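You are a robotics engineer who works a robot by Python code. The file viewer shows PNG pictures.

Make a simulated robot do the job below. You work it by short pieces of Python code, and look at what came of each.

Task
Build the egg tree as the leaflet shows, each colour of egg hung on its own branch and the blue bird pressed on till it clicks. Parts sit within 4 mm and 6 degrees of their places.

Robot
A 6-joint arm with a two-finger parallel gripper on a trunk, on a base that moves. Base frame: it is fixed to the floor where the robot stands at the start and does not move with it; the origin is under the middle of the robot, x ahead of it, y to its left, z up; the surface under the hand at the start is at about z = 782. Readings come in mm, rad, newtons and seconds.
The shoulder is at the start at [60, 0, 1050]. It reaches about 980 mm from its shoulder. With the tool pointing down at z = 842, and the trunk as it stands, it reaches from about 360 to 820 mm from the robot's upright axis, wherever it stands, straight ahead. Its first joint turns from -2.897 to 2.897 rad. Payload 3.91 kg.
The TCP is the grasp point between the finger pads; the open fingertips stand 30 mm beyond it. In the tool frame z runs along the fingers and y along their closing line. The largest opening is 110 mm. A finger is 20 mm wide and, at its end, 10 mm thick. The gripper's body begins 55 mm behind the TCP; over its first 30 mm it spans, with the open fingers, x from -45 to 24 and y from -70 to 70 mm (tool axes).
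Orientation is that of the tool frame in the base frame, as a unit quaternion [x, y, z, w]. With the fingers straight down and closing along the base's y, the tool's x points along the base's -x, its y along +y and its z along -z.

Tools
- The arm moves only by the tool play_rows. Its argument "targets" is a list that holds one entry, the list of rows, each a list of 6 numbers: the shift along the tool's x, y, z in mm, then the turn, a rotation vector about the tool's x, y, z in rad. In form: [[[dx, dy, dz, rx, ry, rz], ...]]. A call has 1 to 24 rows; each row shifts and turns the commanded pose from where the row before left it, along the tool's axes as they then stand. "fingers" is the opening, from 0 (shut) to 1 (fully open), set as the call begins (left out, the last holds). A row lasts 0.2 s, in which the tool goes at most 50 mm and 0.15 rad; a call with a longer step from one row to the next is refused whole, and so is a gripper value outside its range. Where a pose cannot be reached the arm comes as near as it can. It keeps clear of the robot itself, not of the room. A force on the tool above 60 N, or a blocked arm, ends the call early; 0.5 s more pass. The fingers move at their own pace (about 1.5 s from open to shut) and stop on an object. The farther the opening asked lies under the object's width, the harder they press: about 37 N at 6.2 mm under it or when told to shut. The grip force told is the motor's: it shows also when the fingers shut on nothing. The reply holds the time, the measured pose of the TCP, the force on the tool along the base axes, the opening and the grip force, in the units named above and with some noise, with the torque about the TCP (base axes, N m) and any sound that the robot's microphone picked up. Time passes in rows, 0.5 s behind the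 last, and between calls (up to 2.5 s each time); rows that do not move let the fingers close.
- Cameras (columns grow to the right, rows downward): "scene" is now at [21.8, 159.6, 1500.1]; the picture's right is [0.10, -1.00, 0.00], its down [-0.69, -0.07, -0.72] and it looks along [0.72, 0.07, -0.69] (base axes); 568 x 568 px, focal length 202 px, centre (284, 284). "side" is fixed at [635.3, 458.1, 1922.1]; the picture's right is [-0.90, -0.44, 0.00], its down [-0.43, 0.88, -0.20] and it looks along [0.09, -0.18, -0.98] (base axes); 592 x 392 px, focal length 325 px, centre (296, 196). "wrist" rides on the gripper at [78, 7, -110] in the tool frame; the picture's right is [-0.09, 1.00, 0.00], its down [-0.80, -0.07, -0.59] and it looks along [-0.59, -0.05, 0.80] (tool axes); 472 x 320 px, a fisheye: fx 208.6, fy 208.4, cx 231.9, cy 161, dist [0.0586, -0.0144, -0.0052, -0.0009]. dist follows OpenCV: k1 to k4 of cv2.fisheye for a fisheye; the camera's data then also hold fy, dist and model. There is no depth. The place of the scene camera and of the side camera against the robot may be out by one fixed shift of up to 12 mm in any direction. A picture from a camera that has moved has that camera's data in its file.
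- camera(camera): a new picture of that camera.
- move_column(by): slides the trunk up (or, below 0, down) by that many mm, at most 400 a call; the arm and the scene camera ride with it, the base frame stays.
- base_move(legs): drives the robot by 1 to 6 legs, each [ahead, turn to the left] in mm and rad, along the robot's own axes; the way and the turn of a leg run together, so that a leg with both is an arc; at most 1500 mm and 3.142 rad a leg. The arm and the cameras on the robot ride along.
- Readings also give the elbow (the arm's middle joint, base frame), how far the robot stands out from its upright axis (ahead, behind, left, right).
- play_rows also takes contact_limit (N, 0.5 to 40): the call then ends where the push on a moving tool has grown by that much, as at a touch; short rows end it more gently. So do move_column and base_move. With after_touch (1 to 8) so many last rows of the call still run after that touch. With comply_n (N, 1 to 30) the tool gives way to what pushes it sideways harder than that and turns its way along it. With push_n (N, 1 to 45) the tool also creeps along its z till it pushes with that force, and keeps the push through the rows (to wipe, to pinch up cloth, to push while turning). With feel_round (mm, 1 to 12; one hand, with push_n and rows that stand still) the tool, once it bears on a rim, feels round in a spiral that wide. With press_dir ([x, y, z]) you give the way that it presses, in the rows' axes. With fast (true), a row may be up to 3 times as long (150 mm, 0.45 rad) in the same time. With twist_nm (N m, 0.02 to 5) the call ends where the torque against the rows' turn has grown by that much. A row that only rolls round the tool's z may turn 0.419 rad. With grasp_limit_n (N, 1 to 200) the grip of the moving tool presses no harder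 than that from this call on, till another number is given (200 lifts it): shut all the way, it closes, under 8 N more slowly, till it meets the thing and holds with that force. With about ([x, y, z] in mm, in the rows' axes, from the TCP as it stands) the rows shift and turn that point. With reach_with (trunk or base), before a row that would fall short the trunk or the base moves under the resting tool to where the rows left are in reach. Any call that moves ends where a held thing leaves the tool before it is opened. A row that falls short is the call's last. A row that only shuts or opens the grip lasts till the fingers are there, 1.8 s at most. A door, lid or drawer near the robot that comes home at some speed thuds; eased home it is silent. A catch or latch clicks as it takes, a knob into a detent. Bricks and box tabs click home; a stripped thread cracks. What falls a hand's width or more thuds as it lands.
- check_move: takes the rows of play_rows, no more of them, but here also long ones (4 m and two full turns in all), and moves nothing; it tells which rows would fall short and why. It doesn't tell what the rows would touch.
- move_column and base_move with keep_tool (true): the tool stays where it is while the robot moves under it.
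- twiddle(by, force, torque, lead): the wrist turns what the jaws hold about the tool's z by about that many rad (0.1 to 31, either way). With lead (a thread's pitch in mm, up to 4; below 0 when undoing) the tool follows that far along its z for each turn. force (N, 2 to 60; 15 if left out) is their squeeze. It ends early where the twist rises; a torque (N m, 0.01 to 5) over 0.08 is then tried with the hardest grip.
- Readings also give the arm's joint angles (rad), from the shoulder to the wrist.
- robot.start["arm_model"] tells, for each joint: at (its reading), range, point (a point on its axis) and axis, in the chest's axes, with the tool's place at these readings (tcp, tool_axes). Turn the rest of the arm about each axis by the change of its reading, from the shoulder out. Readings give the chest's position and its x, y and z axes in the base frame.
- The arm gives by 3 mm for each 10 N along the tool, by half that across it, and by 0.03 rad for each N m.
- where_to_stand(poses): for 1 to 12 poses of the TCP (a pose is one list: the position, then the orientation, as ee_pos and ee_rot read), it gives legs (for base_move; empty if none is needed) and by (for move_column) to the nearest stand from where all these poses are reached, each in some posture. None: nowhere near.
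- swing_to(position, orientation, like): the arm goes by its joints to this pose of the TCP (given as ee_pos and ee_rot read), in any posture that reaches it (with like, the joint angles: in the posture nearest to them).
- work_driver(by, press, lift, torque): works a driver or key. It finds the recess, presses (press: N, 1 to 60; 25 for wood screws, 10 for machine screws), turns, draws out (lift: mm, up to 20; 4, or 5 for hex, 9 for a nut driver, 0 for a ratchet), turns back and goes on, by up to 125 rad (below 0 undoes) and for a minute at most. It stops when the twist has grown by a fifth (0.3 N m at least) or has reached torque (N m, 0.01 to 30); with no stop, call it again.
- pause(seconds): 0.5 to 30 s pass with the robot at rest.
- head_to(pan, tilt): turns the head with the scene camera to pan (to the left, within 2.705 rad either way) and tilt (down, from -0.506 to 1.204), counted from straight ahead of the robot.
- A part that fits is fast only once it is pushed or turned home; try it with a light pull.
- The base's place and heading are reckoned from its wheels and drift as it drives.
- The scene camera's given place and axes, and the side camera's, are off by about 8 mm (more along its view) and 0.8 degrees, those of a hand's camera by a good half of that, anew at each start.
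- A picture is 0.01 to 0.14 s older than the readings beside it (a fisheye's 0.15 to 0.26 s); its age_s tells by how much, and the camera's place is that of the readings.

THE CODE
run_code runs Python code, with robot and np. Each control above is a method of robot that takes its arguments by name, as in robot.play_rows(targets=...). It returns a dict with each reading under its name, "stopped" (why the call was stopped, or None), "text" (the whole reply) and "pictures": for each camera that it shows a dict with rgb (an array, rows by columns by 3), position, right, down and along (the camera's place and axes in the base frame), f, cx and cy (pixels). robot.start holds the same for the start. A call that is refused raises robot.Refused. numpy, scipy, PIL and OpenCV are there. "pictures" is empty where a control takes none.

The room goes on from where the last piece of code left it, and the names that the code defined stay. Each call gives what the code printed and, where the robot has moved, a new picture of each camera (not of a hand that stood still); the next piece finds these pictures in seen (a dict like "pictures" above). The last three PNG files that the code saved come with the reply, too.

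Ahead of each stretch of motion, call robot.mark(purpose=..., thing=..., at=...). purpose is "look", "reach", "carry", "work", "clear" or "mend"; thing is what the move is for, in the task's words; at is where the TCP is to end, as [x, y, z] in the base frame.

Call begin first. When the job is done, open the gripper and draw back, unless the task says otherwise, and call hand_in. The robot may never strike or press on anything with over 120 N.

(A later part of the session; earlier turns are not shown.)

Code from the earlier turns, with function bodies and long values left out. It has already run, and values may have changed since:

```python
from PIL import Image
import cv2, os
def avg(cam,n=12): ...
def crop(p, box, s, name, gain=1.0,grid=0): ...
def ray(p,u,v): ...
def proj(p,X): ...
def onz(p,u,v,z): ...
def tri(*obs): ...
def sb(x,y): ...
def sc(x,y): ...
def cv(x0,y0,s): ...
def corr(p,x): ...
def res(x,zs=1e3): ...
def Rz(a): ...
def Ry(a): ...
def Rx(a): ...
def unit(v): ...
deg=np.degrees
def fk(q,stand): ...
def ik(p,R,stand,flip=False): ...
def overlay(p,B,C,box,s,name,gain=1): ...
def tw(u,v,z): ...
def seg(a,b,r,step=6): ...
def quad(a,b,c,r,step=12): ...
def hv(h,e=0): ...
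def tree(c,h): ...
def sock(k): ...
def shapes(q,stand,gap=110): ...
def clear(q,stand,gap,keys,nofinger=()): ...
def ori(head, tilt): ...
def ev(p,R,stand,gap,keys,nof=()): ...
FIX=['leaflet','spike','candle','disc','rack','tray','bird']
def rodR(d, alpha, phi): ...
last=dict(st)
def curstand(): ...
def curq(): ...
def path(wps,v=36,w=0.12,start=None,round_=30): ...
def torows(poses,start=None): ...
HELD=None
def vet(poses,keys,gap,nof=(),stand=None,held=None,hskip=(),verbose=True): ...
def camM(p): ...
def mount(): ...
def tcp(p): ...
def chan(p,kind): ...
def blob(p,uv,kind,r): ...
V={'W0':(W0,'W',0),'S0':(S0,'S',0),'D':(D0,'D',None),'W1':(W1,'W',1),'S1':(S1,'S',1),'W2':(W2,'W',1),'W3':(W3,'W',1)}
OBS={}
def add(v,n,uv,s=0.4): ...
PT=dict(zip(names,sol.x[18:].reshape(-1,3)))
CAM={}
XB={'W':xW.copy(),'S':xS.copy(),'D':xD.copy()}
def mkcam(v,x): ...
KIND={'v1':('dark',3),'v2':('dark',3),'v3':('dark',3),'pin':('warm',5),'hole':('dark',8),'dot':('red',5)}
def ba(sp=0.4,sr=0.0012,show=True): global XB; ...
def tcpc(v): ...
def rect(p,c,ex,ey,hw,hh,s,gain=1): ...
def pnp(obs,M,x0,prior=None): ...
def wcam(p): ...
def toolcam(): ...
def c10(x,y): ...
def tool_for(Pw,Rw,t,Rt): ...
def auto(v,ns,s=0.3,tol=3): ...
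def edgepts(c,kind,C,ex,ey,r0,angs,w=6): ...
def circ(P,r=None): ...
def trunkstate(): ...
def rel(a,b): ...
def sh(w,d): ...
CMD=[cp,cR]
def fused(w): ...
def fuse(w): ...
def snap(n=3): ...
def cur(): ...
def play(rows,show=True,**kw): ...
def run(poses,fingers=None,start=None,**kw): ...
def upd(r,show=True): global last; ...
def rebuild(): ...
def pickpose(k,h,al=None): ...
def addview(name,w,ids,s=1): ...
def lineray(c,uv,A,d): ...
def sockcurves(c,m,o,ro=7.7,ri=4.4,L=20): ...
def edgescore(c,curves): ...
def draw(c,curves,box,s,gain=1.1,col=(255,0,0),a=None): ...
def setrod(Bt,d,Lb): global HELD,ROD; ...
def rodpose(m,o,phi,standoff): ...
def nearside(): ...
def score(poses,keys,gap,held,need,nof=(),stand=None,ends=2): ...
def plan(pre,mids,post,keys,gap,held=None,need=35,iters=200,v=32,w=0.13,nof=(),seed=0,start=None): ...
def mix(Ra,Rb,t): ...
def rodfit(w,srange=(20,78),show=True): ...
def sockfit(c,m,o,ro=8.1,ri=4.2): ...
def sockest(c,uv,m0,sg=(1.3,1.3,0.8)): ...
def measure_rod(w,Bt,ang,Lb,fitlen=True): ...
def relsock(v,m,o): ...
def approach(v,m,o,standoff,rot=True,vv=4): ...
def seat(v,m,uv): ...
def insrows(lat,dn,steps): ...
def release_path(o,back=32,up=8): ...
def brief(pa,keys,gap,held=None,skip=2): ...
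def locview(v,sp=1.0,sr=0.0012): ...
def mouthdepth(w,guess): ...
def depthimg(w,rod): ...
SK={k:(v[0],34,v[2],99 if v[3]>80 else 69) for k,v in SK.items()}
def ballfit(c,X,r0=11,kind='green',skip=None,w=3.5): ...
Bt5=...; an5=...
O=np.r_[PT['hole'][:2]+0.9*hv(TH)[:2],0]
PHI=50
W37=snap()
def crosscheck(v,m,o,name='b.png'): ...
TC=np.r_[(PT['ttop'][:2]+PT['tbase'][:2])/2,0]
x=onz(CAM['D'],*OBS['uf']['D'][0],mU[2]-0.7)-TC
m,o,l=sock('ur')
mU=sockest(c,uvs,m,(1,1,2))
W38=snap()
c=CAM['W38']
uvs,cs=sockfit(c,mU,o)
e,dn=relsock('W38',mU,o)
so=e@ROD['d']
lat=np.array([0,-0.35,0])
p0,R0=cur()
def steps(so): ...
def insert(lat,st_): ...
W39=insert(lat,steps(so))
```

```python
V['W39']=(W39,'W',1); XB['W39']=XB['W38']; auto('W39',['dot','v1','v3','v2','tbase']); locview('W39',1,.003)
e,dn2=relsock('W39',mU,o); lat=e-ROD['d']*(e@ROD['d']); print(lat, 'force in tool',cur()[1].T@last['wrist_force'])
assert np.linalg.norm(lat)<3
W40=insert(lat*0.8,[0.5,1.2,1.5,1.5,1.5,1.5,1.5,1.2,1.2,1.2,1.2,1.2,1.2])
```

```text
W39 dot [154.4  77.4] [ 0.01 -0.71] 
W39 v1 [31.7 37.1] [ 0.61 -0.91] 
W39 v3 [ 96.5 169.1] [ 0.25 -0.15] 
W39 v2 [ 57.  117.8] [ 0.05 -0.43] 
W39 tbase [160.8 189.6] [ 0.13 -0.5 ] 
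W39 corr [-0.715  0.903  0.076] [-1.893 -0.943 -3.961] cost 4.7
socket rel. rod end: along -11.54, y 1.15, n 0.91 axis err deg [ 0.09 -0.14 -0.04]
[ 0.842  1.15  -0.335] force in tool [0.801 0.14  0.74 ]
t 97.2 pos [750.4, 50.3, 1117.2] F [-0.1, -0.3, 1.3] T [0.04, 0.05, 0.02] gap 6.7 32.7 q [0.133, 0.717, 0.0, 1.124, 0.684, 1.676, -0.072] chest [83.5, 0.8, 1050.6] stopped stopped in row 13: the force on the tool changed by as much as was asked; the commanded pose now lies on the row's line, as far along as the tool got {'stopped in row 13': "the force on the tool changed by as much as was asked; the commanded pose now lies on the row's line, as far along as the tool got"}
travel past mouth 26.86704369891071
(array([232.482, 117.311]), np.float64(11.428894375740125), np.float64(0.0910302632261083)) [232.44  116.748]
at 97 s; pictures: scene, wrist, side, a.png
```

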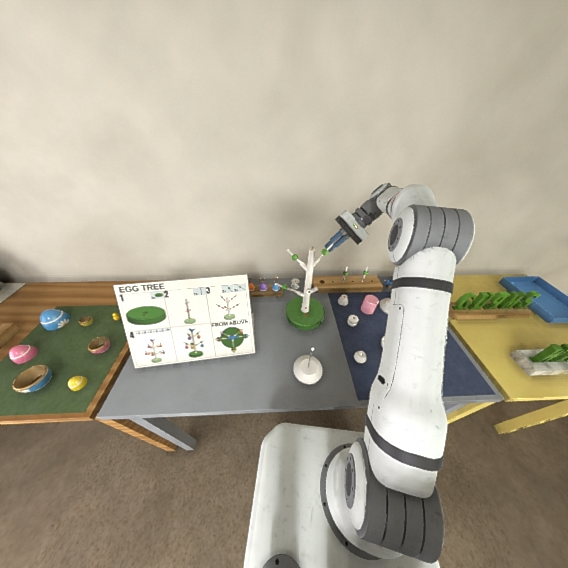

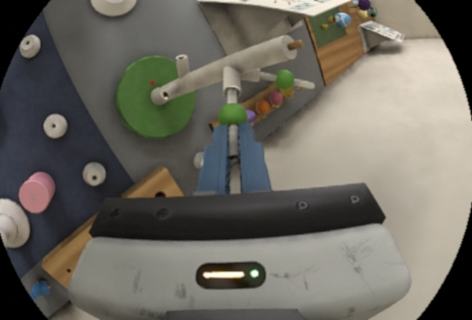

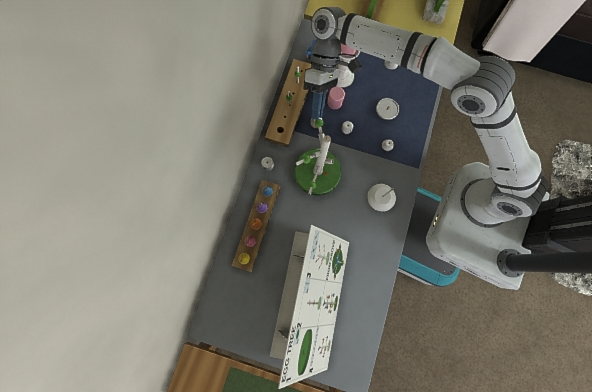

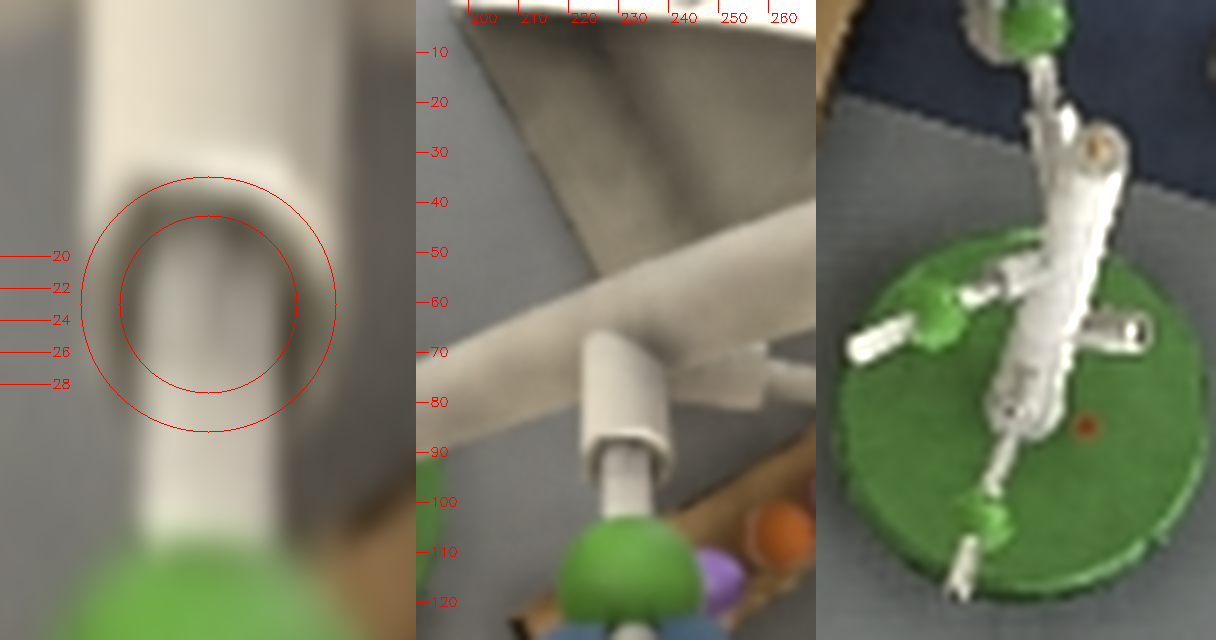

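```python
rebuild()
AL=44; pg,Rb=pickpose(2,6); pre=(pg-45*Rb[:,2]+[0,0,12],Rb)
keys=FIX+['trunk','b4','Bleft','Bul','Bur']
a=release_path(o,38); R=a[1]
pa=plan([a],[([835,-45,1100],mix(R,Rb,.45))],[pre],keys,24,need=36,v=30)
pa=[(CMD[0].copy(),CMD[1].copy())]+pa
ov=brief(pa,keys,24,skip=3); print([x[5] for x in ov])
assert min(x[5][0] for x in ov[3:])>22 and max(x[3] for x in ov)<0.4 and min(x[4] for x in ov)>0.05 and len(ov)==len(pa)
robot.mark(purpose='clear',thing='short branch in the upper right socket',at=[float(v) for v in a[0]])
r=run(pa[:3],fingers=0.22,start=CMD)
W41=snap()
robot.mark(purpose='reach',thing='long branch for the front socket',at=[float(v) for v in pg])
r=run(pa[3:],start=CMD); assert not r['stopped']
def rackview(v,w,ids):
    addview(v,w,ids); c=mkcam(v,XB)
    for n,rr in(('h1',7.5),('h3',7.5),('tbase',17)):
        g=proj(c,PT[n])
        if 15<g[0]<455 and 12<g[1]<180: KIND[n]=('dark',rr*215/np.linalg.norm(PT[n]-c['position'])); auto(v,[n])
    locview(v,1,.003)
W42=snap(); rackview('W42',W42,[2,4]); p,R=tcpc('W42'); err=p-CMD[0]; print('vs cmd',err); assert np.linalg.norm(err)<5
pa=path([(pg-err*0.5,Rb)],v=14,start=CMD)
r=run(pa+pa[-1:],start=CMD)
W43=snap(); rackview('W43',W43,[2,4]); p,R=tcpc('W43'); print('ball in tool',R.T@(PT['b2']-p),p-pg)
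crop(W41,(110,0,350,140),5,'a.png',1.1,grid=10)
```

```text
plan score 197.1 199
n 17 max dq 0.22 min lim 0.24 clear [(32.1, 'Bur/fl'), (50.1, 'Bur/fl'), (71.4, 'candle/rail')] held None
[(2.3, 'Bur/fr'), (4.3, 'Bur/fr'), (15.4, 'Bur/fl'), (32.1, 'Bur/fl'), (50.1, 'Bur/fl'), (74.3, 'Bur/fl'), (101.5, 'Bur/fl'), (103.1, 'wall/rail'), (96.1, 'wall/rail'), (92.4, 'wall/rail'), (91.8, 'wall/rail'), (88.5, 'candle/rail'), (77.8, 'candle/rail'), (72.3, 'candle/rail'), (71.4, 'candle/rail'), (77.8, 'candle/body'), (77.6, 'wall/fr')]
t 98.5 pos [765.2, 21.1, 1143.7] F [0.2, 0.6, 0.7] T [-0.07, 0.0, 0.02] gap 24.5 0.1 q [0.168, 0.756, 0.0, 0.974, 0.668, 1.759, -0.056] chest [83.7, 1.1, 1050.6] stopped None {}
t 102.1 pos [856.1, -72.4, 953.8] F [0.1, -0.8, -0.4] T [-0.04, -0.02, 0.03] gap 24.5 0.0 q [0.182, 0.709, 0.0, 1.623, 1.304, 0.297, -1.604] chest [83.6, 0.9, 1050.6] stopped None {}
W42 h1 [272.6  35.9] [0.28 1.24] 
W42 h3 [180.4  37.8] [0.51 1.45] 
W42 tbase [318.6  39. ] [0.36 1.17] 
W42 corr [-0.341 -1.044 -0.578] [ 1.546 -1.461  1.107] cost 1.4
vs cmd [-0.712  0.532 -1.741]
t 103.5 pos [889.5, -65.3, 911.0] F [0.2, 0.1, 0.3] T [-0.02, 0.01, 0.03] gap 24.5 0.1 q [0.161, 0.838, 0.0, 1.51, 1.353, 0.278, -1.639] chest [83.6, 0.9, 1050.7] stopped None {}
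W43 h1 [284.3  46.4] [0.59 1.3 ] 
W43 h3 [168.2  49.2] [1.61 1.21] 
W43 tbase [339.6  50.9] [0.09 1.3 ] 
W43 corr [-0.73  -0.234 -1.529] [ 1.059 -1.109 -0.006] cost 1.8
ball in tool [20.998  0.44  37.986] [ 0.568 -0.264  0.479]
at 103 s; pictures: scene, wrist, side, a.png
```

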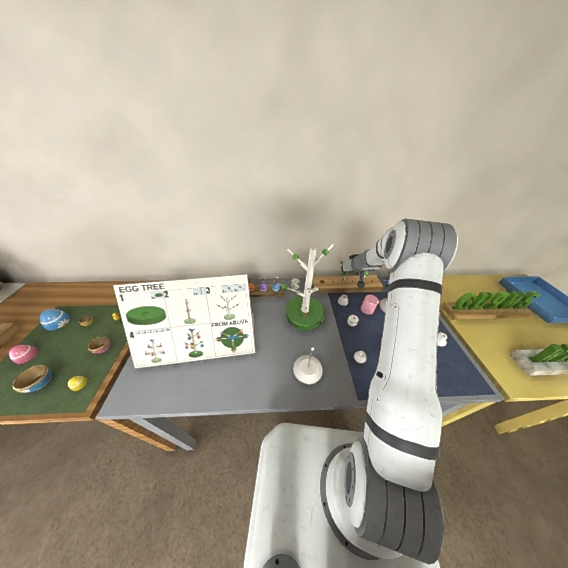

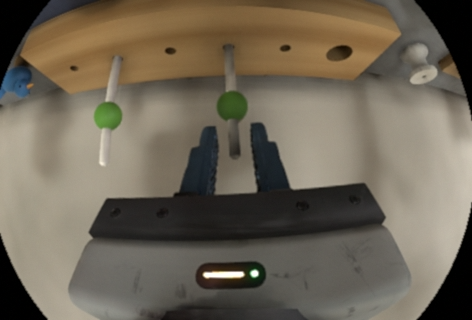

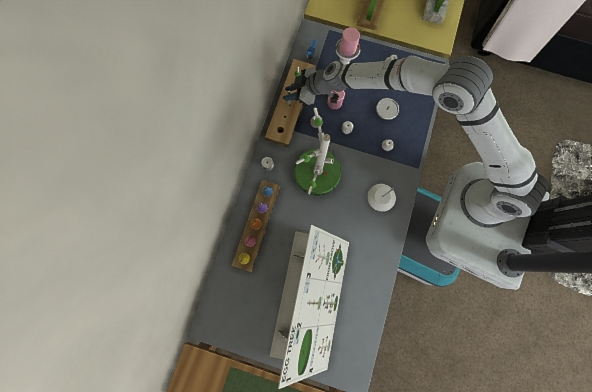

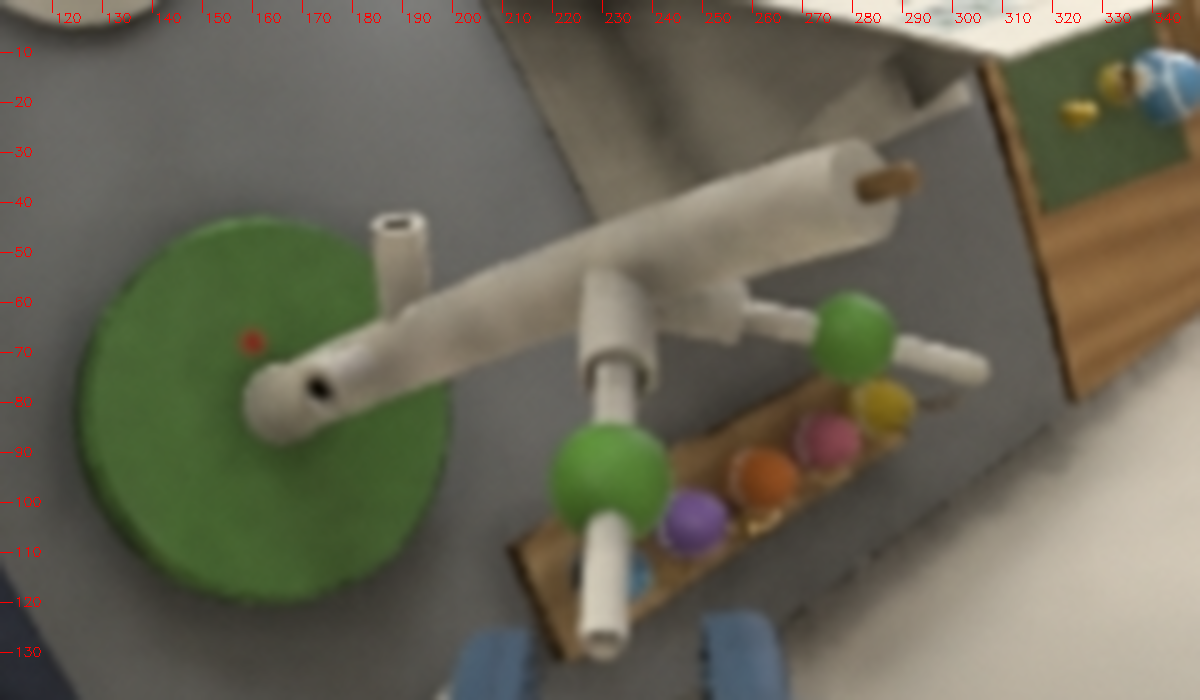

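```python
r=play([[0]*6]*2,fingers=0.0)
W44=snap(); XB['W44']=XB['W43']; rackview('W44',W44,[4])
assert 5<r['finger_gap']<8.5
robot.mark(purpose='carry',thing='long branch for the front socket',at=[580,100,1025])
p,R=cur()
r=run([(p+[0,0,5*i],R) for i in range(1,9)],contact_limit=6)
W45=snap(); print(tcp(W45)[0]-tcp(W44)[0])
p,R=tcpc('W44'); Bt2=R.T@(PT['b2']-p); an2=deg(np.arctan2(-R[2,0],-R[2,2])); print(Bt2,an2)
print(ballfit(dict(toolcam(),f64=W44['f64']),Bt2,skip=R[2]),proj(toolcam(),Bt2))
measure_rod(W45,Bt2,an2,85,False)
m,o,l=sock('front')
keys=FIX+['trunk','b4','Bleft','Bul','Bur']
for ph in (-75,-60,-45,45,60):
    print(ph,[ev(*rodpose(m,o,ph,s),curstand(),24,keys) for s in (-24,25)],ik(*rodpose(m,o,ph,15),curstand()))
PHI=-58; tgt=rodpose(m,o,PHI,14)
q0=curq(); q1=ik(*tgt,curstand())
mids=[]
for t,dz in((.33,120),(.66,100)):
    k=fk(q0+(q1-q0)*t+[0,0,0,0,.3,0],curstand()); mids.append((k['p']+[0,-30,dz],k['R'])); print(mids[-1][0],k['R'][:,2],k['R'][:,0])
pa=plan([(CMD[0]+[0,0,35],CMD[1].copy())],mids,[tgt],keys,8,HELD,need=40,w=0.14,iters=300)
ov=vet(pa,keys,8,held=HELD)
```

```text
t 105.3 pos [889.8, -65.5, 911.4] F [-0.1, 0.4, 1.1] T [0.0, 0.01, 0.01] gap 6.6 19.1 q [0.161, 0.836, 0.0, 1.508, 1.344, 0.278, -1.628] chest [83.7, 0.8, 1050.6] stopped None {'mean force': [-0.02, 0.08, 0.06]}
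W44 h1 [285.2  46.8] [-0.66  0.59] 
W44 h3 [170.   49.5] [-1.07  0.7 ] 
W44 tbase [340.   51.1] [-0.21  0.67] 
W44 corr [-0.201 -1.197 -0.86 ] [ 1.768 -0.413  0.585] cost 1.6
t 107.3 pos [887.3, -68.2, 951.7] F [-0.3, 0.9, 0.4] T [-0.02, -0.02, -0.02] gap 6.6 19.6 q [0.164, 0.773, 0.0, 1.501, 1.122, 0.304, -1.401] chest [83.5, 0.9, 1050.6] stopped None {}
[-1.713 -2.298 40.64 ]
[21.424  0.051 37.196] 44.159285707690245
(array([231.264, 107.031]), np.float64(11.49677857331001), np.float64(0.12590692838215217)) [231.201 106.127]
slid -0.46 ball r 11.53 0.13 n ok 10 y fit [ 0.001 -0.032] len 86.7
{'B': array([21.1  ,  0.097, 36.866]), 'd': array([0.697, 0.001, 0.717]), 'E': array([80.316,  0.149, 97.846]), 'L': 85}
-75 [(69.6, 'trunk/fl', 0.91), (107.3, 'spike/rail', 0.93)] [0.188 0.132 2.431 1.462 0.927 2.566]
-60 [(69.6, 'trunk/fl', 0.8), (114.4, 'spike/fl', 0.83)] [0.126 0.094 2.358 1.209 0.824 2.661]
-45 [(69.6, 'trunk/fl', 0.71), (114.2, 'trunk/rail', 0.76)] [0.046 0.068 2.295 0.927 0.745 2.789]
45 [(69.6, 'trunk/fl', 0.84), (114.1, 'trunk/rail', 0.9)] [-0.553  0.128  2.22  -0.846  0.885 -2.661]
60 [(69.6, 'trunk/fl', 0.93), (111.3, 'spike/rail', 0.98)] [-0.632  0.165  2.264 -1.061  0.972 -2.608]
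[ 757.182   10.601 1120.756] [ 0.41   0.579 -0.705] [-0.645  0.73   0.224]
[ 639.096   57.81  1141.155] [ 0.266  0.71  -0.652] [0.504 0.475 0.722]
plan score 318.5 299
0 [887. -66. 967.] [ 0.16  0.75  1.49  1.04  0.32 -1.31] 0.09 1.07 (46.9, 'wall/fr') (19.1, 'rack')
1 [883. -60. 992.] [ 0.16  0.72  1.47  0.87  0.39 -1.07] 0.24 1.09 (51.3, 'wall/fr') (44.1, 'rack')
2 [ 877.  -51. 1014.] [ 0.16  0.69  1.45  0.77  0.49 -0.86] 0.21 1.12 (57.6, 'wall/fr') (67.0, 'rack')
3 [ 869.  -41. 1033.] [ 0.16  0.67  1.42  0.72  0.6  -0.69] 0.18 1.15 (56.6, 'Bur/rail') (90.2, 'rack')
4 [ 861.  -30. 1053.] [ 0.16  0.65  1.39  0.71  0.71 -0.54] 0.15 1.18 (55.7, 'Bur/rail') (115.4, 'rack')
5 [ 854.  -19. 1073.] [ 0.17  0.63  1.36  0.72  0.81 -0.41] 0.13 1.2 (61.5, 'Bur/rail') (116.5, 'Bur')
6 [ 846.   -9. 1092.] [ 0.17  0.62  1.33  0.74  0.9  -0.29] 0.12 1.1 (72.9, 'Bur/rail') (92.4, 'Bur')
7 [ 838.    2. 1112.] [ 0.17  0.61  1.31  0.78  0.99 -0.17] 0.12 1.02 (79.6, 'Bur/fl2') (71.0, 'Bur')
8 [ 831.   12. 1132.] [ 0.18  0.6   1.3   0.82  1.06 -0.06] 0.11 0.94 (71.1, 'Bur/fr') (55.1, 'Bur')
9 [ 823.   23. 1151.] [0.18 0.58 1.29 0.87 1.13 0.05] 0.11 0.88 (60.8, 'Bur/fr') (49.0, 'Bur')
10 [ 813.   32. 1168.] [0.18 0.56 1.3  0.91 1.17 0.16] 0.11 0.83 (55.3, 'Bur/fr') (50.9, 'Bur')
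11 [ 797.   39. 1180.] [0.18 0.52 1.34 0.93 1.19 0.29] 0.12 0.82 (51.9, 'Bur/fr') (53.4, 'Bur')
12 [ 777.   44. 1186.] [0.17 0.46 1.4  0.91 1.19 0.42] 0.14 0.82 (46.4, 'Bur/fr') (54.4, 'Bur')
13 [ 754.   49. 1190.] [0.17 0.41 1.47 0.89 1.19 0.57] 0.14 0.81 (43.5, 'Bur/fr') (50.4, 'trunk')
14 [ 732.   53. 1194.] [0.16 0.36 1.52 0.87 1.2  0.71] 0.15 0.81 (53.9, 'Bur/fr') (45.6, 'trunk')
15 [ 710.   58. 1198.] [0.16 0.31 1.58 0.85 1.21 0.86] 0.15 0.8 (53.3, 'trunk/fr') (44.6, 'trunk')
16 [ 687.   62. 1203.] [0.15 0.26 1.62 0.83 1.23 1.  ] 0.15 0.78 (54.4, 'trunk/fr') (45.5, 'trunk')
17 [ 665.   66. 1207.] [0.15 0.22 1.67 0.81 1.25 1.15] 0.15 0.76 (59.8, 'trunk/fl') (52.5, 'trunk')
18 [ 643.   71. 1211.] [0.14 0.17 1.71 0.8  1.27 1.29] 0.14 0.74 (66.6, 'trunk/fl') (64.0, 'trunk')
19 [ 621.   75. 1216.] [0.14 0.13 1.76 0.79 1.29 1.44] 0.14 0.71 (79.5, 'trunk/fl') (78.5, 'trunk')
20 [ 598.   80. 1220.] [0.14 0.08 1.8  0.79 1.32 1.58] 0.14 0.69 (96.9, 'trunk/fl') (95.0, 'trunk')
21 [ 576.   84. 1224.] [0.14 0.04 1.84 0.78 1.35 1.72] 0.14 0.66 (115.8, 'trunk/fl') (112.3, 'trunk')
22 [ 554.   88. 1229.] [ 0.14 -0.01  1.88  0.79  1.38  1.85] 0.14 0.63 (134.9, 'trunk/fl') (126.4, 'trunk')
23 [ 532.   93. 1233.] [ 0.14 -0.05  1.92  0.79  1.41  1.99] 0.14 0.6 (155.3, 'trunk/fl') (139.1, 'trunk')
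24 [ 509.   97. 1237.] [ 0.14 -0.1   1.96  0.8   1.44  2.13] 0.14 0.57 (176.6, 'trunk/fl') (150.7, 'trunk')
25 [ 490.  101. 1239.] [ 0.14 -0.14  2.01  0.82  1.46  2.26] 0.13 0.55 (194.7, 'trunk/fl') (158.9, 'trunk')
26 [ 482.  103. 1229.] [ 0.15 -0.16  2.06  0.84  1.43  2.36] 0.1 0.5 (198.0, 'trunk/fl') (151.8, 'trunk')
27 [ 486.  102. 1206.] [ 0.15 -0.15  2.12  0.86  1.36  2.44] 0.07 0.45 (186.9, 'trunk/fl') (129.5, 'trunk')
28 [ 497.  101. 1176.] [ 0.15 -0.12  2.18  0.9   1.26  2.49] 0.1 0.39 (169.6, 'trunk/fl') (102.6, 'trunk')
29 [ 508.   99. 1147.] [ 0.15 -0.09  2.23  0.94  1.16  2.54] 0.1 0.34 (157.2, 'trunk/fl') (82.2, 'trunk')
30 [ 519.   97. 1117.] [ 0.15 -0.04  2.27  0.99  1.05  2.59] 0.1 0.29 (144.0, 'trunk/fr') (63.6, 'trunk')
31 [ 530.   95. 1087.] [0.14 0.01 2.31 1.06 0.95 2.63] 0.1 0.26 (130.1, 'trunk/fr') (47.5, 'trunk')
32 [ 541.   93. 1057.] [0.12 0.06 2.34 1.13 0.86 2.66] 0.1 0.23 (115.5, 'trunk/rail') (21.5, 'trunk')
33 [ 546.   92. 1042.] [0.12 0.09 2.35 1.17 0.81 2.68] 0.05 0.22 (106.8, 'trunk/fl') (5.0, 'trunk')
at 107 s; pictures: scene, wrist, side
```

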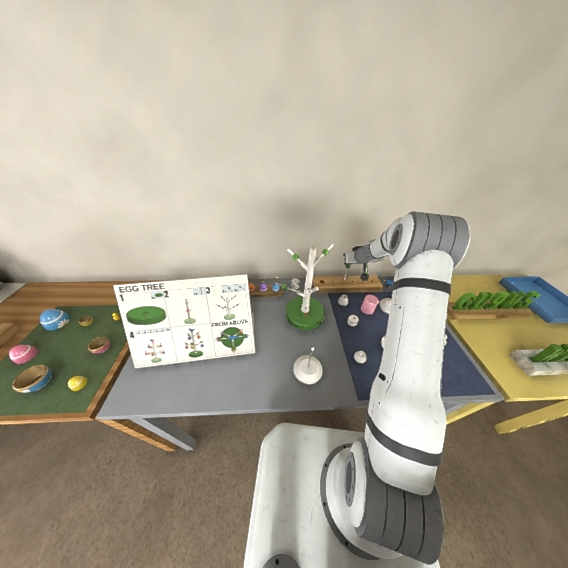

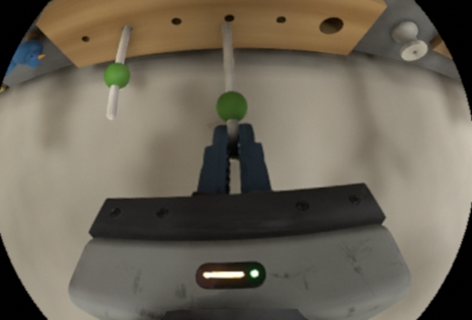

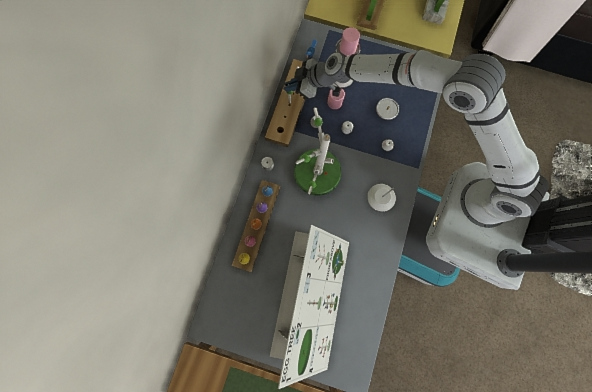

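```python
mids=[]
for t,P in((.3,[770,-95,1060]),(.7,[580,-15,1080])):
    k=fk(q0+(q1-q0)*t+[0,0,0,-0.5,.25,0.4],curstand()); mids.append((np.array(P,float),k['R'])); print(k['R'][:,2],k['R'][:,0])
pa=plan([(CMD[0]+[0,0,25],CMD[1].copy())],mids,[tgt],keys,8,HELD,need=40,w=0.14,iters=400,seed=1)
ov=vet(pa,keys,8,held=HELD); print(np.abs(np.array(torows(pa,CMD))).max(0))
```

```text
[ 0.254  0.352 -0.901] [-0.679  0.728  0.093]
[ 0.026  0.483 -0.875] [0.757 0.562 0.333]
plan score 311.2 359
0 [887. -66. 967.] [ 0.16  0.75  1.5   1.04  0.32 -1.31] 0.09 1.07 (47.7, 'wall/fr') (18.7, 'rack')
1 [870. -66. 991.] [ 0.17  0.69  1.54  0.99  0.36 -1.16] 0.15 1.02 (65.1, 'wall/fr') (43.3, 'rack')
2 [ 850.  -66. 1013.] [ 0.19  0.62  1.59  0.97  0.39 -1.02] 0.14 0.97 (71.1, 'Bur/rail') (67.4, 'rack')
3 [ 828.  -67. 1035.] [ 0.2   0.55  1.65  0.96  0.43 -0.88] 0.14 0.92 (60.7, 'Bur/rail') (93.1, 'candle')
4 [ 807.  -67. 1056.] [ 0.22  0.48  1.7   0.95  0.47 -0.73] 0.14 0.87 (55.4, 'Bur/rail') (112.5, 'candle')
5 [ 787.  -66. 1072.] [ 0.22  0.42  1.74  0.91  0.5  -0.57] 0.17 0.82 (60.5, 'Bur/rail') (114.4, 'Bur')
6 [ 768.  -63. 1082.] [ 0.22  0.38  1.78  0.84  0.52 -0.37] 0.2 0.79 (68.9, 'Bur/rail') (100.0, 'Bur')
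7 [ 750.  -59. 1087.] [ 0.22  0.34  1.8   0.75  0.55 -0.14] 0.22 0.76 (75.2, 'Bur/rail') (88.0, 'trunk')
8 [ 733.  -54. 1091.] [0.21 0.3  1.83 0.67 0.58 0.07] 0.21 0.74 (82.4, 'Bur/rail') (77.6, 'trunk')
9 [ 716.  -50. 1095.] [0.21 0.27 1.85 0.61 0.62 0.26] 0.19 0.72 (84.5, 'Bur/fl') (69.4, 'trunk')
10 [ 698.  -46. 1099.] [0.21 0.24 1.87 0.56 0.67 0.43] 0.18 0.7 (85.7, 'Bur/fl') (56.7, 'trunk')
11 [ 681.  -41. 1103.] [0.21 0.21 1.88 0.53 0.72 0.59] 0.16 0.68 (89.5, 'Bur/fl') (47.3, 'trunk')
12 [ 664.  -37. 1107.] [0.21 0.18 1.9  0.51 0.78 0.74] 0.15 0.66 (93.3, 'Bur/fl') (41.6, 'trunk')
13 [ 646.  -33. 1111.] [0.21 0.16 1.92 0.51 0.83 0.88] 0.14 0.65 (99.9, 'Bur/fl') (40.0, 'trunk')
14 [ 629.  -28. 1115.] [0.22 0.13 1.94 0.51 0.89 1.  ] 0.13 0.63 (108.8, 'Bur/fl') (42.2, 'trunk')
15 [ 612.  -24. 1119.] [0.23 0.1  1.96 0.52 0.94 1.12] 0.12 0.61 (119.5, 'Bur/fl') (47.2, 'trunk')
16 [ 594.  -19. 1123.] [0.24 0.08 1.98 0.53 0.99 1.24] 0.11 0.58 (131.5, 'trunk/fl') (54.1, 'trunk')
17 [ 577.  -15. 1128.] [0.25 0.05 2.01 0.56 1.04 1.35] 0.11 0.56 (138.6, 'trunk/fl') (62.1, 'trunk')
18 [ 560.  -11. 1132.] [0.27 0.02 2.04 0.58 1.08 1.45] 0.11 0.53 (147.3, 'trunk/fl') (70.9, 'trunk')
19 [ 542.   -6. 1136.] [ 0.29 -0.01  2.07  0.61  1.13  1.56] 0.1 0.5 (157.5, 'trunk/fl') (80.1, 'trunk')
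20 [ 525.   -2. 1140.] [ 0.31 -0.04  2.1   0.64  1.17  1.66] 0.1 0.46 (168.9, 'trunk/fl') (89.8, 'trunk')
21 [ 508.    2. 1144.] [ 0.33 -0.08  2.14  0.67  1.21  1.76] 0.1 0.42 (181.4, 'trunk/fl') (100.0, 'trunk')
22 [ 490.    7. 1148.] [ 0.36 -0.11  2.18  0.71  1.25  1.86] 0.1 0.38 (194.7, 'trunk/fl') (110.6, 'trunk')
23 [ 473.   11. 1152.] [ 0.38 -0.15  2.22  0.74  1.28  1.96] 0.1 0.34 (204.5, 'spike/fl') (121.9, 'trunk')
24 [ 457.   16. 1155.] [ 0.41 -0.19  2.27  0.78  1.31  2.05] 0.1 0.3 (203.2, 'spike/fl') (132.7, 'trunk')
25 [ 451.   23. 1151.] [ 0.41 -0.2   2.3   0.81  1.3   2.16] 0.1 0.26 (196.2, 'spike/fl') (133.3, 'trunk')
26 [ 459.   33. 1138.] [ 0.38 -0.19  2.33  0.86  1.24  2.27] 0.11 0.23 (180.7, 'spike/fl') (121.1, 'trunk')
27 [ 477.   46. 1117.] [ 0.32 -0.13  2.35  0.92  1.14  2.37] 0.1 0.21 (159.8, 'spike/fl') (99.2, 'trunk')
28 [ 497.   59. 1096.] [ 0.26 -0.08  2.36  0.98  1.03  2.47] 0.1 0.2 (141.9, 'spike/fl') (77.7, 'trunk')
29 [ 517.   72. 1074.] [ 0.2  -0.01  2.36  1.06  0.94  2.55] 0.1 0.2 (129.1, 'spike/fl') (54.3, 'trunk')
30 [ 536.   86. 1053.] [0.14 0.06 2.35 1.13 0.85 2.64] 0.09 0.21 (121.3, 'trunk/fr') (20.8, 'trunk')
31 [ 546.   92. 1042.] [0.12 0.09 2.35 1.17 0.81 2.68] 0.04 0.22 (106.8, 'trunk/fl') (5.0, 'trunk')
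[13.582 17.622 30.08   0.034  0.029  0.138]
at 107 s; pictures: none, as the robot has not moved
```

```python
pa=path([(CMD[0]+[0,0,25],CMD[1].copy()),(np.array([780,-75,1070]),pa[5][1]),(np.array([620,-45,1100]),pa[15][1]),(np.array([520,35,1095]),pa[25][1]),tgt],v=32,w=0.142,start=CMD,round_=60)
ov=brief(pa,keys,8,HELD,skip=2); print([x[6] for x in ov[-6:]]); print(np.linalg.norm(np.array(torows(pa,CMD))[:,3:],axis=1).max())
assert min(x[5][0] for x in ov)>35 and max(x[3] for x in ov)<0.35 and min(x[4] for x in ov)>0.05 and len(ov)==len(pa) and min(x[6][0] for x in ov[3:-4])>30
r=run(pa[:20],start=CMD); assert not r['stopped']
W46=snap()
r=run(pa[20:]+pa[-1:],start=CMD)
W47=snap(); V['W47']=(W47,'W',1); c=wcam(W47)
cs=sockcurves(c,O+[0,0,1122],np.array([0,0,1.]),9.7,3.3,60)
for k in SK: m_,o_,_=sock(k); cs+=sockcurves(c,m_,o_,8.1,4.3)
Image.fromarray(draw(c,cs,(150,0,310,70),8,1.1)).save('a.png')
Image.fromarray(np.vstack([crop(W46,(0,0,472,210),2.5,None),crop(W47,(0,0,472,210),2.5,None)])).save('b.png')
print({n:proj(c,PT[n]).round(0) for n in ('dot','gob','v1','v2','v3','pin','spb','spt','matNL','h1','h3','b4')})
```

```text
n 32 max dq 0.2 min lim 0.22 clear [(60.5, 'Bur/rail'), (62.5, 'Bur/rail'), (65.5, 'Bur/rail')] held [(27.2, 'trunk'), (40.3, 'trunk')]
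[(52.0, 'trunk'), (46.7, 'trunk'), (40.3, 'trunk'), (27.2, 'trunk'), (11.5, 'trunk'), (5.0, 'trunk')]
0.1387109644806568
t 111.8 pos [579.0, -15.3, 1098.1] F [-0.2, -0.7, 0.0] T [0.03, 0.01, 0.0] gap 6.6 19.1 q [0.278, 0.113, 0.0, 2.032, 0.634, 1.04, 1.496] chest [83.5, 0.8, 1050.6] stopped None {}
t 114.7 pos [545.2, 91.7, 1038.8] F [1.0, -0.1, -0.3] T [-0.03, -0.01, 0.0] gap 6.7 19.5 q [0.112, 0.094, 0.0, 2.349, 1.178, 0.805, 2.67] chest [83.4, 0.8, 1050.6] stopped None {}
{'dot': array([296.,   6.]), 'gob': array([210., -61.]), 'v1': array([481.,  76.]), 'v2': array([416., -57.]), 'v3': array([ 336., -113.]), 'pin': array([512.,  28.]), 'spb': array([366., 135.]), 'spt': array([338., 183.]), 'matNL': array([469., 166.]), 'h1': array([ 271., -130.]), 'h3': array([ 303., -141.]), 'b4': array([ 293., -128.])}
at 115 s; pictures: scene, wrist, side, a.png, b.png
```

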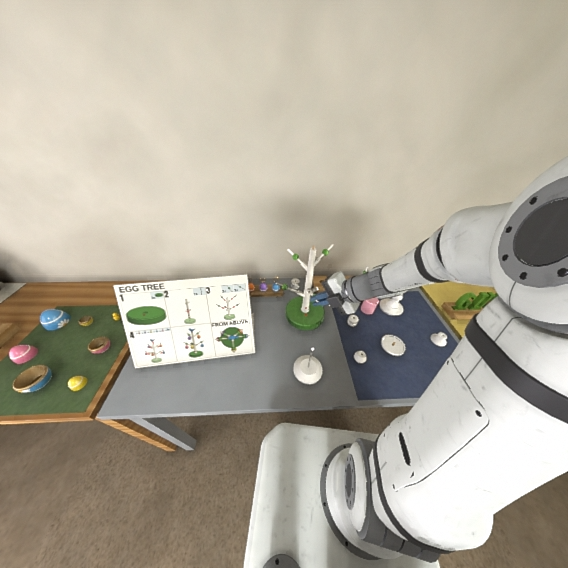

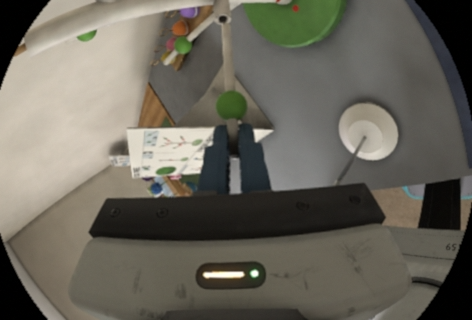

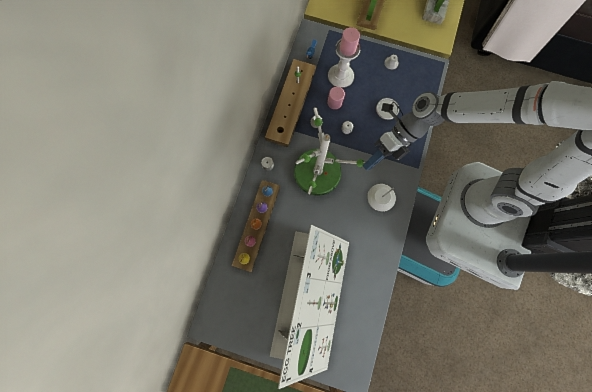

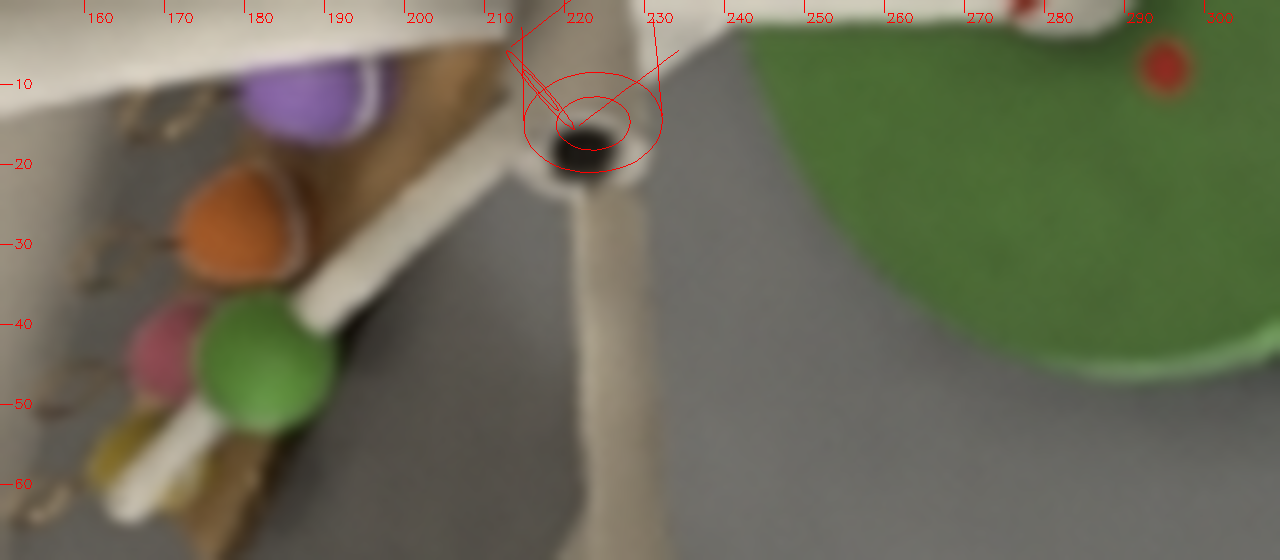

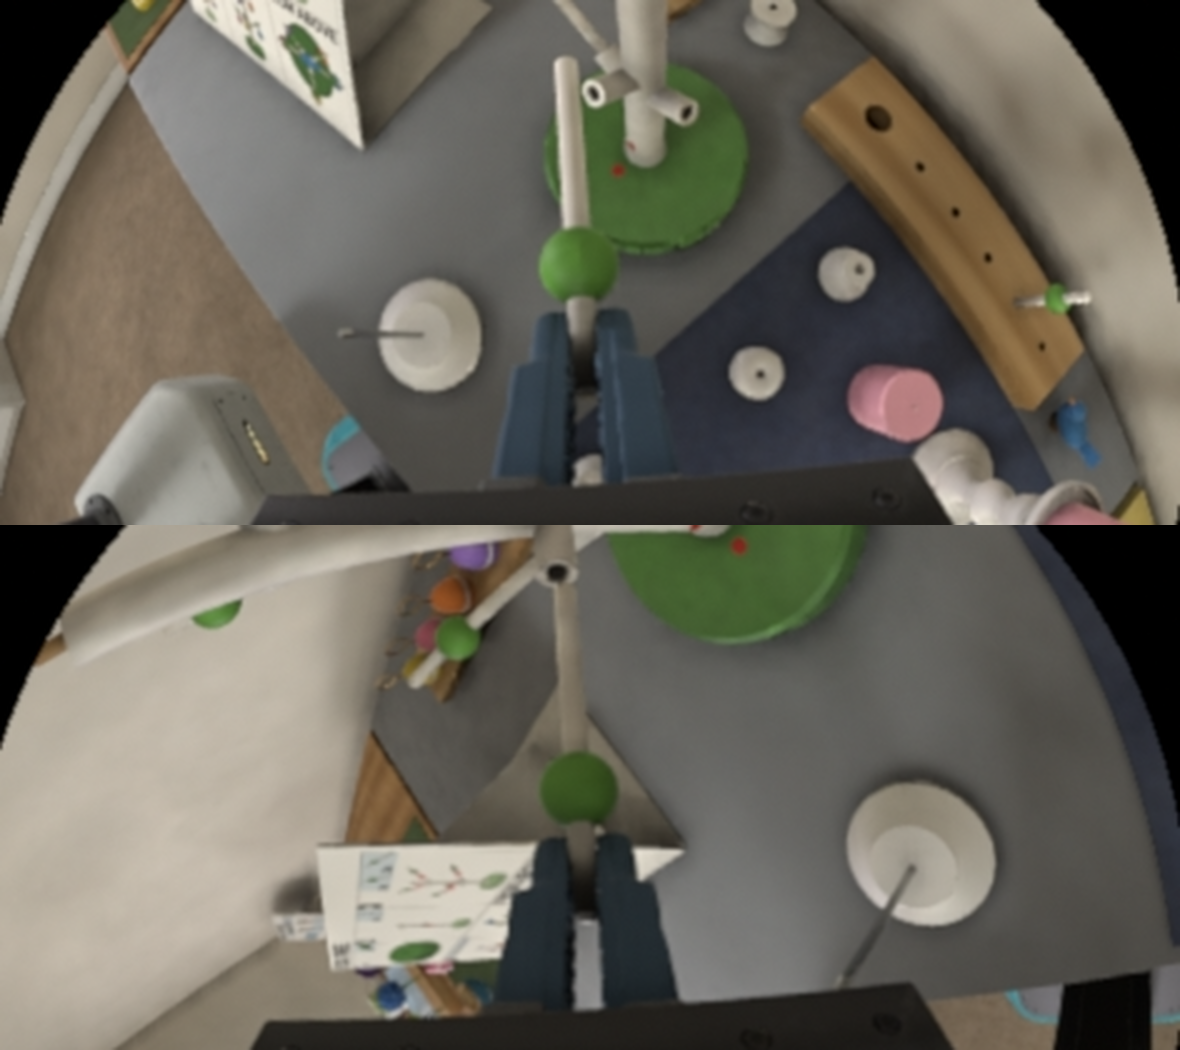

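```python
V['W46']=(W46,'W',1); V['W41']=(W41,'W',1)
KIND.update({'h1':('dark',3.5),'h3':('dark',3.5),'tbase':('dark',9),'gob':('dark',3),'dot':('red',5)})
auto('W46',['dot','gob','v2','v3','h1','h3','tbase'],tol=4); auto('W41',['dot','v1','v2','v3','tbase']); KIND['dot']=('red',5.5); auto('W47',['dot'],tol=4)
add('W47','spb',(913/2.5-.5,(868-525)/2.5-.5),.6); add('W46','spb',(421/2.5-.5,334/2.5-.5),.6)
PT['sF']=sock('front')[0]; PT['sR']=sock('right')[0]
for v,k,n in(('W46','front','sF'),('W46','right','sR'),('W41','right','sR')):
    uv,cs=sockfit(mkcam(v,XB),PT[n],sock(k)[1]); add(v,n,uv,.3)
c=mkcam('W47',XB); uvs,cs=sockfit(c,PT['sF']+3*c['down']-1*c['right'],o); add('W47','sF',uvs,.3); add('W41','sF',cv(110,0,5)(398,223),.4)
D47=avg('side',6); cD=corr(D47,XB['D'])
ba(0.7,0.003,show=['sF','sR','dot','hole']); print(sock('front')[0],sock('right')[0],XB['W46'],XB['W47'])
p,R=tcpc('W44'); Bt2=R.T@(PT['b2']-p); an2=deg(np.arctan2(-R[2,0],-R[2,2]))
measure_rod(W46,Bt2,an2,85,False); measure_rod(W47,Bt2,an2,85,False)
relsock('W47',PT['sF'],o); crosscheck('W47',PT['sF'],o)
LA=np.array([526.,738,1045]); LB=np.array([629.,336,1044]); LC=np.array([482.,299,786])
ex=unit(LB-LA); ey=unit(LC-LB)
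Image.fromarray(np.hstack([rect(CAM['W46'],LC-130*ex-70*ey,ex,ey,140,90,3.2),rect(CAM['W47'],LB-75*ex+85*ey,ex,ey,80,90,3.2)])).save('c.png')
```

```text
W46 dot [248.9  67.8] [-2.07 -0.11] 
W46 gob [310.2   2.3] [-1.4   0.12] 
W46 v2 [306.3 149.1] [-2.62  0.26] 
W46 v3 [345.1 106.8] [-1.82  0.63] 
W46 h1 [369.3  65.9] [-1.71  0.47] 
W46 h3 [396.4 102.2] [-1.76  0.47] 
W46 tbase [352.   46.8] [-1.38  0.26] 
W41 dot [159.1  69.1] [ 0.93 -1.04] 
W41 v1 [42.4 27.4] [ 1.47 -1.47] 
W41 v2 [ 65.6 104.7] [ 0.86 -1.31] 
W41 v3 [102.  154.3] [-0.07 -0.85] 
W41 tbase [162.3 176.1] [ 0.52 -0.76] 
W47 dot [295.7   6. ] [-0.51  1.93] 
sock blob [237.001  36.881] edge [236.692  36.973] radii [7.959 3.692]
sock blob [274.223  44.542] edge [274.152  44.471] radii [8.489 3.504]
sock blob [173.451  77.395] edge [173.223  79.752] radii [ 7.463 -0.025]
sock blob [222.412  18.758] edge [222.661  19.058] radii [7.431 4.119]
cost 114.3 n 518 W [-1.595 -0.949 -0.137] [ 0.387  3.281 -3.855] sd [0.21  0.432 0.327] [1.225 1.06  1.072] {'st0': array([ 1.841,  1.799, -0.003])}
hole [692.  121.3 813.3] sd [0.7 0.7 0.8] {'W0': 0.1, 'S0': 0.2, 'D': 0.2, 'W1': 0.1, 'W2': 0.1, 'S1': 0.1}
dot [663.2 117.7 813.2] sd [0.4 0.4 0.7] {'W0': 0.1, 'S0': 0.4, 'D': 0.2, 'W1': 0.1, 'W2': 0.1, 'S1': 0.1, 'W11': 0.1, 'W12': 0.2, 'W19': 0.3, 'W28': 0.1, 'W30': 0.1, 'W32': 0.2, 'W37': 0.1, 'W38': 0.2, 'W39': 0.2, 'W46': 0.2, 'W41': 0.1, 'W47': 0.1}
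sF [655.7 117.4 960.4] sd [0.5 0.8 1.2] {'W46': 0.3, 'W47': 0.1, 'W41': 0.1}
sR [698.8  87.6 935.1] sd [0.6 0.9 2. ] {'W46': 0.0, 'W41': 0.0}
[657.007 116.164 959.   ] [698.631  84.455 939.   ] [ 0.365 -0.149  0.184 -0.001  0.008 -0.003] [ 0.025 -0.664 -0.372  0.003 -0.     0.   ]
slid -0.45 ball r 11.35 0.38 n ok 13 y fit [0.001 0.495] len 84.6
{'B': array([21.487,  0.024, 35.963]), 'd': array([0.696, 0.001, 0.718]), 'E': array([80.666,  0.126, 96.978]), 'L': 85}
slid 0.44 ball r 11.43 0.06 n ok 7 y fit [-0.002 -0.087] len 84.7
{'B': array([22.093, -0.245, 36.606]), 'd': array([ 0.696, -0.002,  0.718]), 'E': array([81.272, -0.418, 97.621]), 'L': 85}
socket rel. rod end: along 9.50, y -2.34, n -2.22 axis err deg [-0.17 -0.3   0.17]
side right = y 0.16 n 0.99
scene right = y -0.11 n 0.99
at 115 s; pictures: b.png, c.png
```

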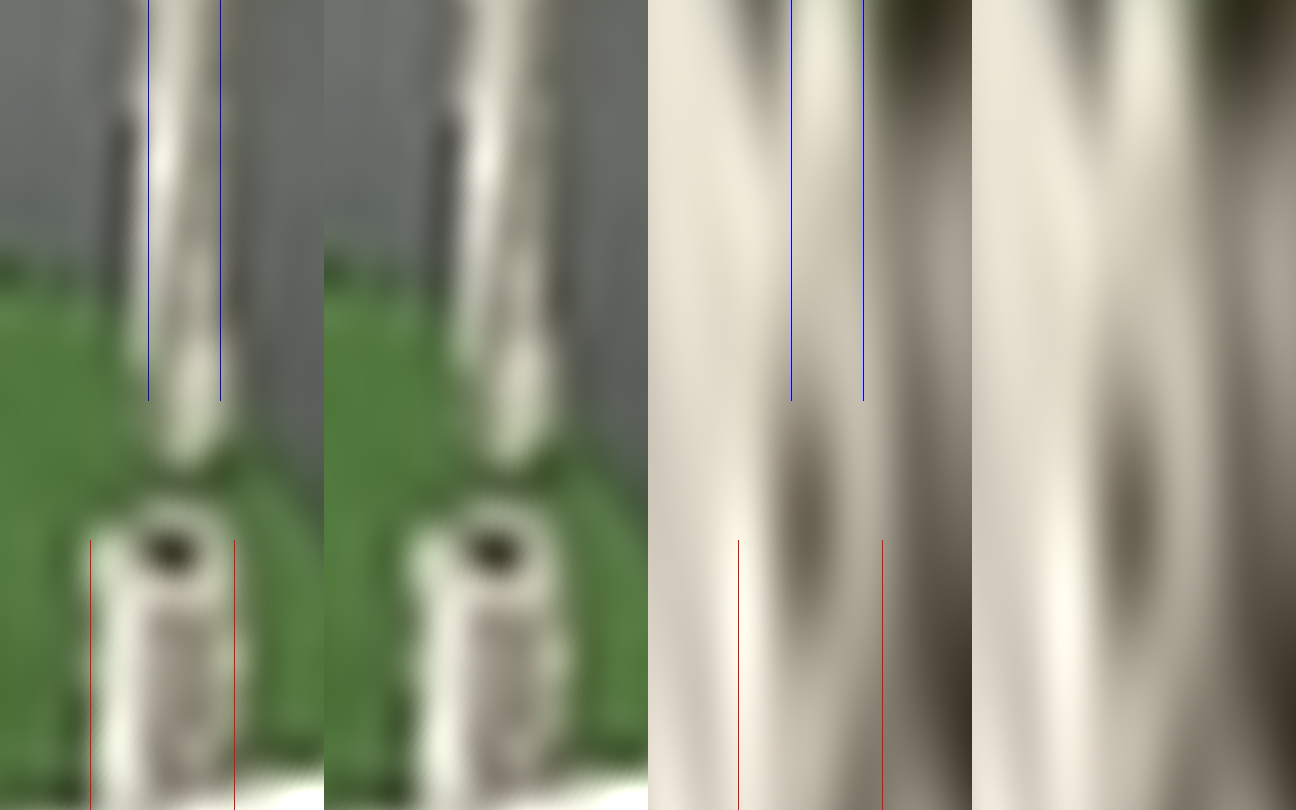

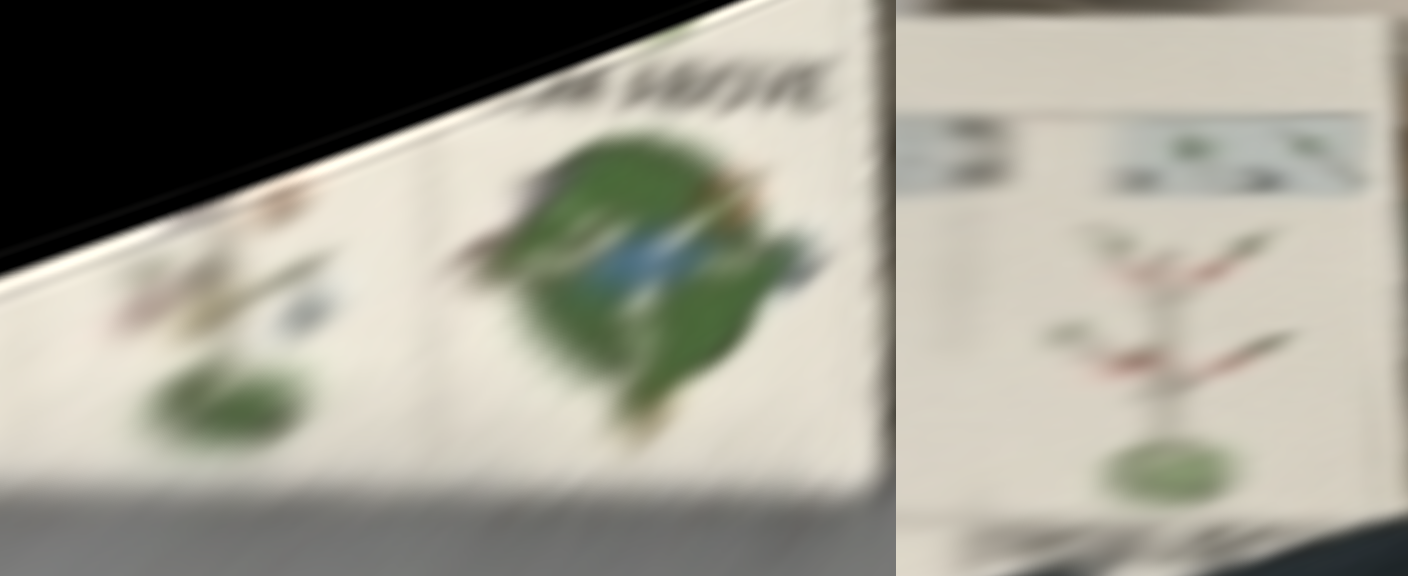

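```python
mU=PT['sF']+0.8*unit(CAM['W47']['position']-PT['sF'])
r=play(approach('W47',mU,o,4.5,vv=3)+[[0]*6],contact_limit=3)
W48=snap(); V['W48']=(W48,'W',1); XB['W48']=XB['W47']; auto('W48',['dot']); locview('W48',1,.003); c=CAM['W48']; uvs,cs=sockfit(c,mU,o); print(proj(c,mU)); relsock('W48',mU,o)
Image.fromarray(np.hstack([draw(c,sockcurves(c,mU,o,8,4.3,10),(205,2,245,47),14,1.2),crop(W48,(205,2,245,47),14,None,1.2)])).save('a.png')
crosscheck('W48',mU,o)
```

```text
socket rel. rod end: along 8.90, y -2.31, n -1.69 axis err deg [-0.17 -0.3   0.17]
t 115.8 pos [551.3, 95.9, 1038.7] F [-0.6, -0.1, 0.2] T [0.0, 0.01, 0.02] gap 6.7 19.2 q [0.099, 0.106, 0.0, 2.332, 1.171, 0.801, 2.69] chest [83.4, 0.9, 1050.6] stopped None {}
W48 dot [298.   9.] [-0.4   0.41] 
W48 corr [ 0.229 -0.778 -0.791] [ 3.189  1.154 -0.2  ] cost 1.4
sock blob [226.179  20.366] edge [226.049  20.954] radii [7.907 4.135]
[226.038  21.25 ]
socket rel. rod end: along 3.85, y 0.85, n -0.73 axis err deg [ 0.11 -0.03 -0.1 ]
side right = y 0.17 n 0.99
scene right = y -0.11 n 0.99
at 116 s; pictures: scene, wrist, side, a.png, b.png
```

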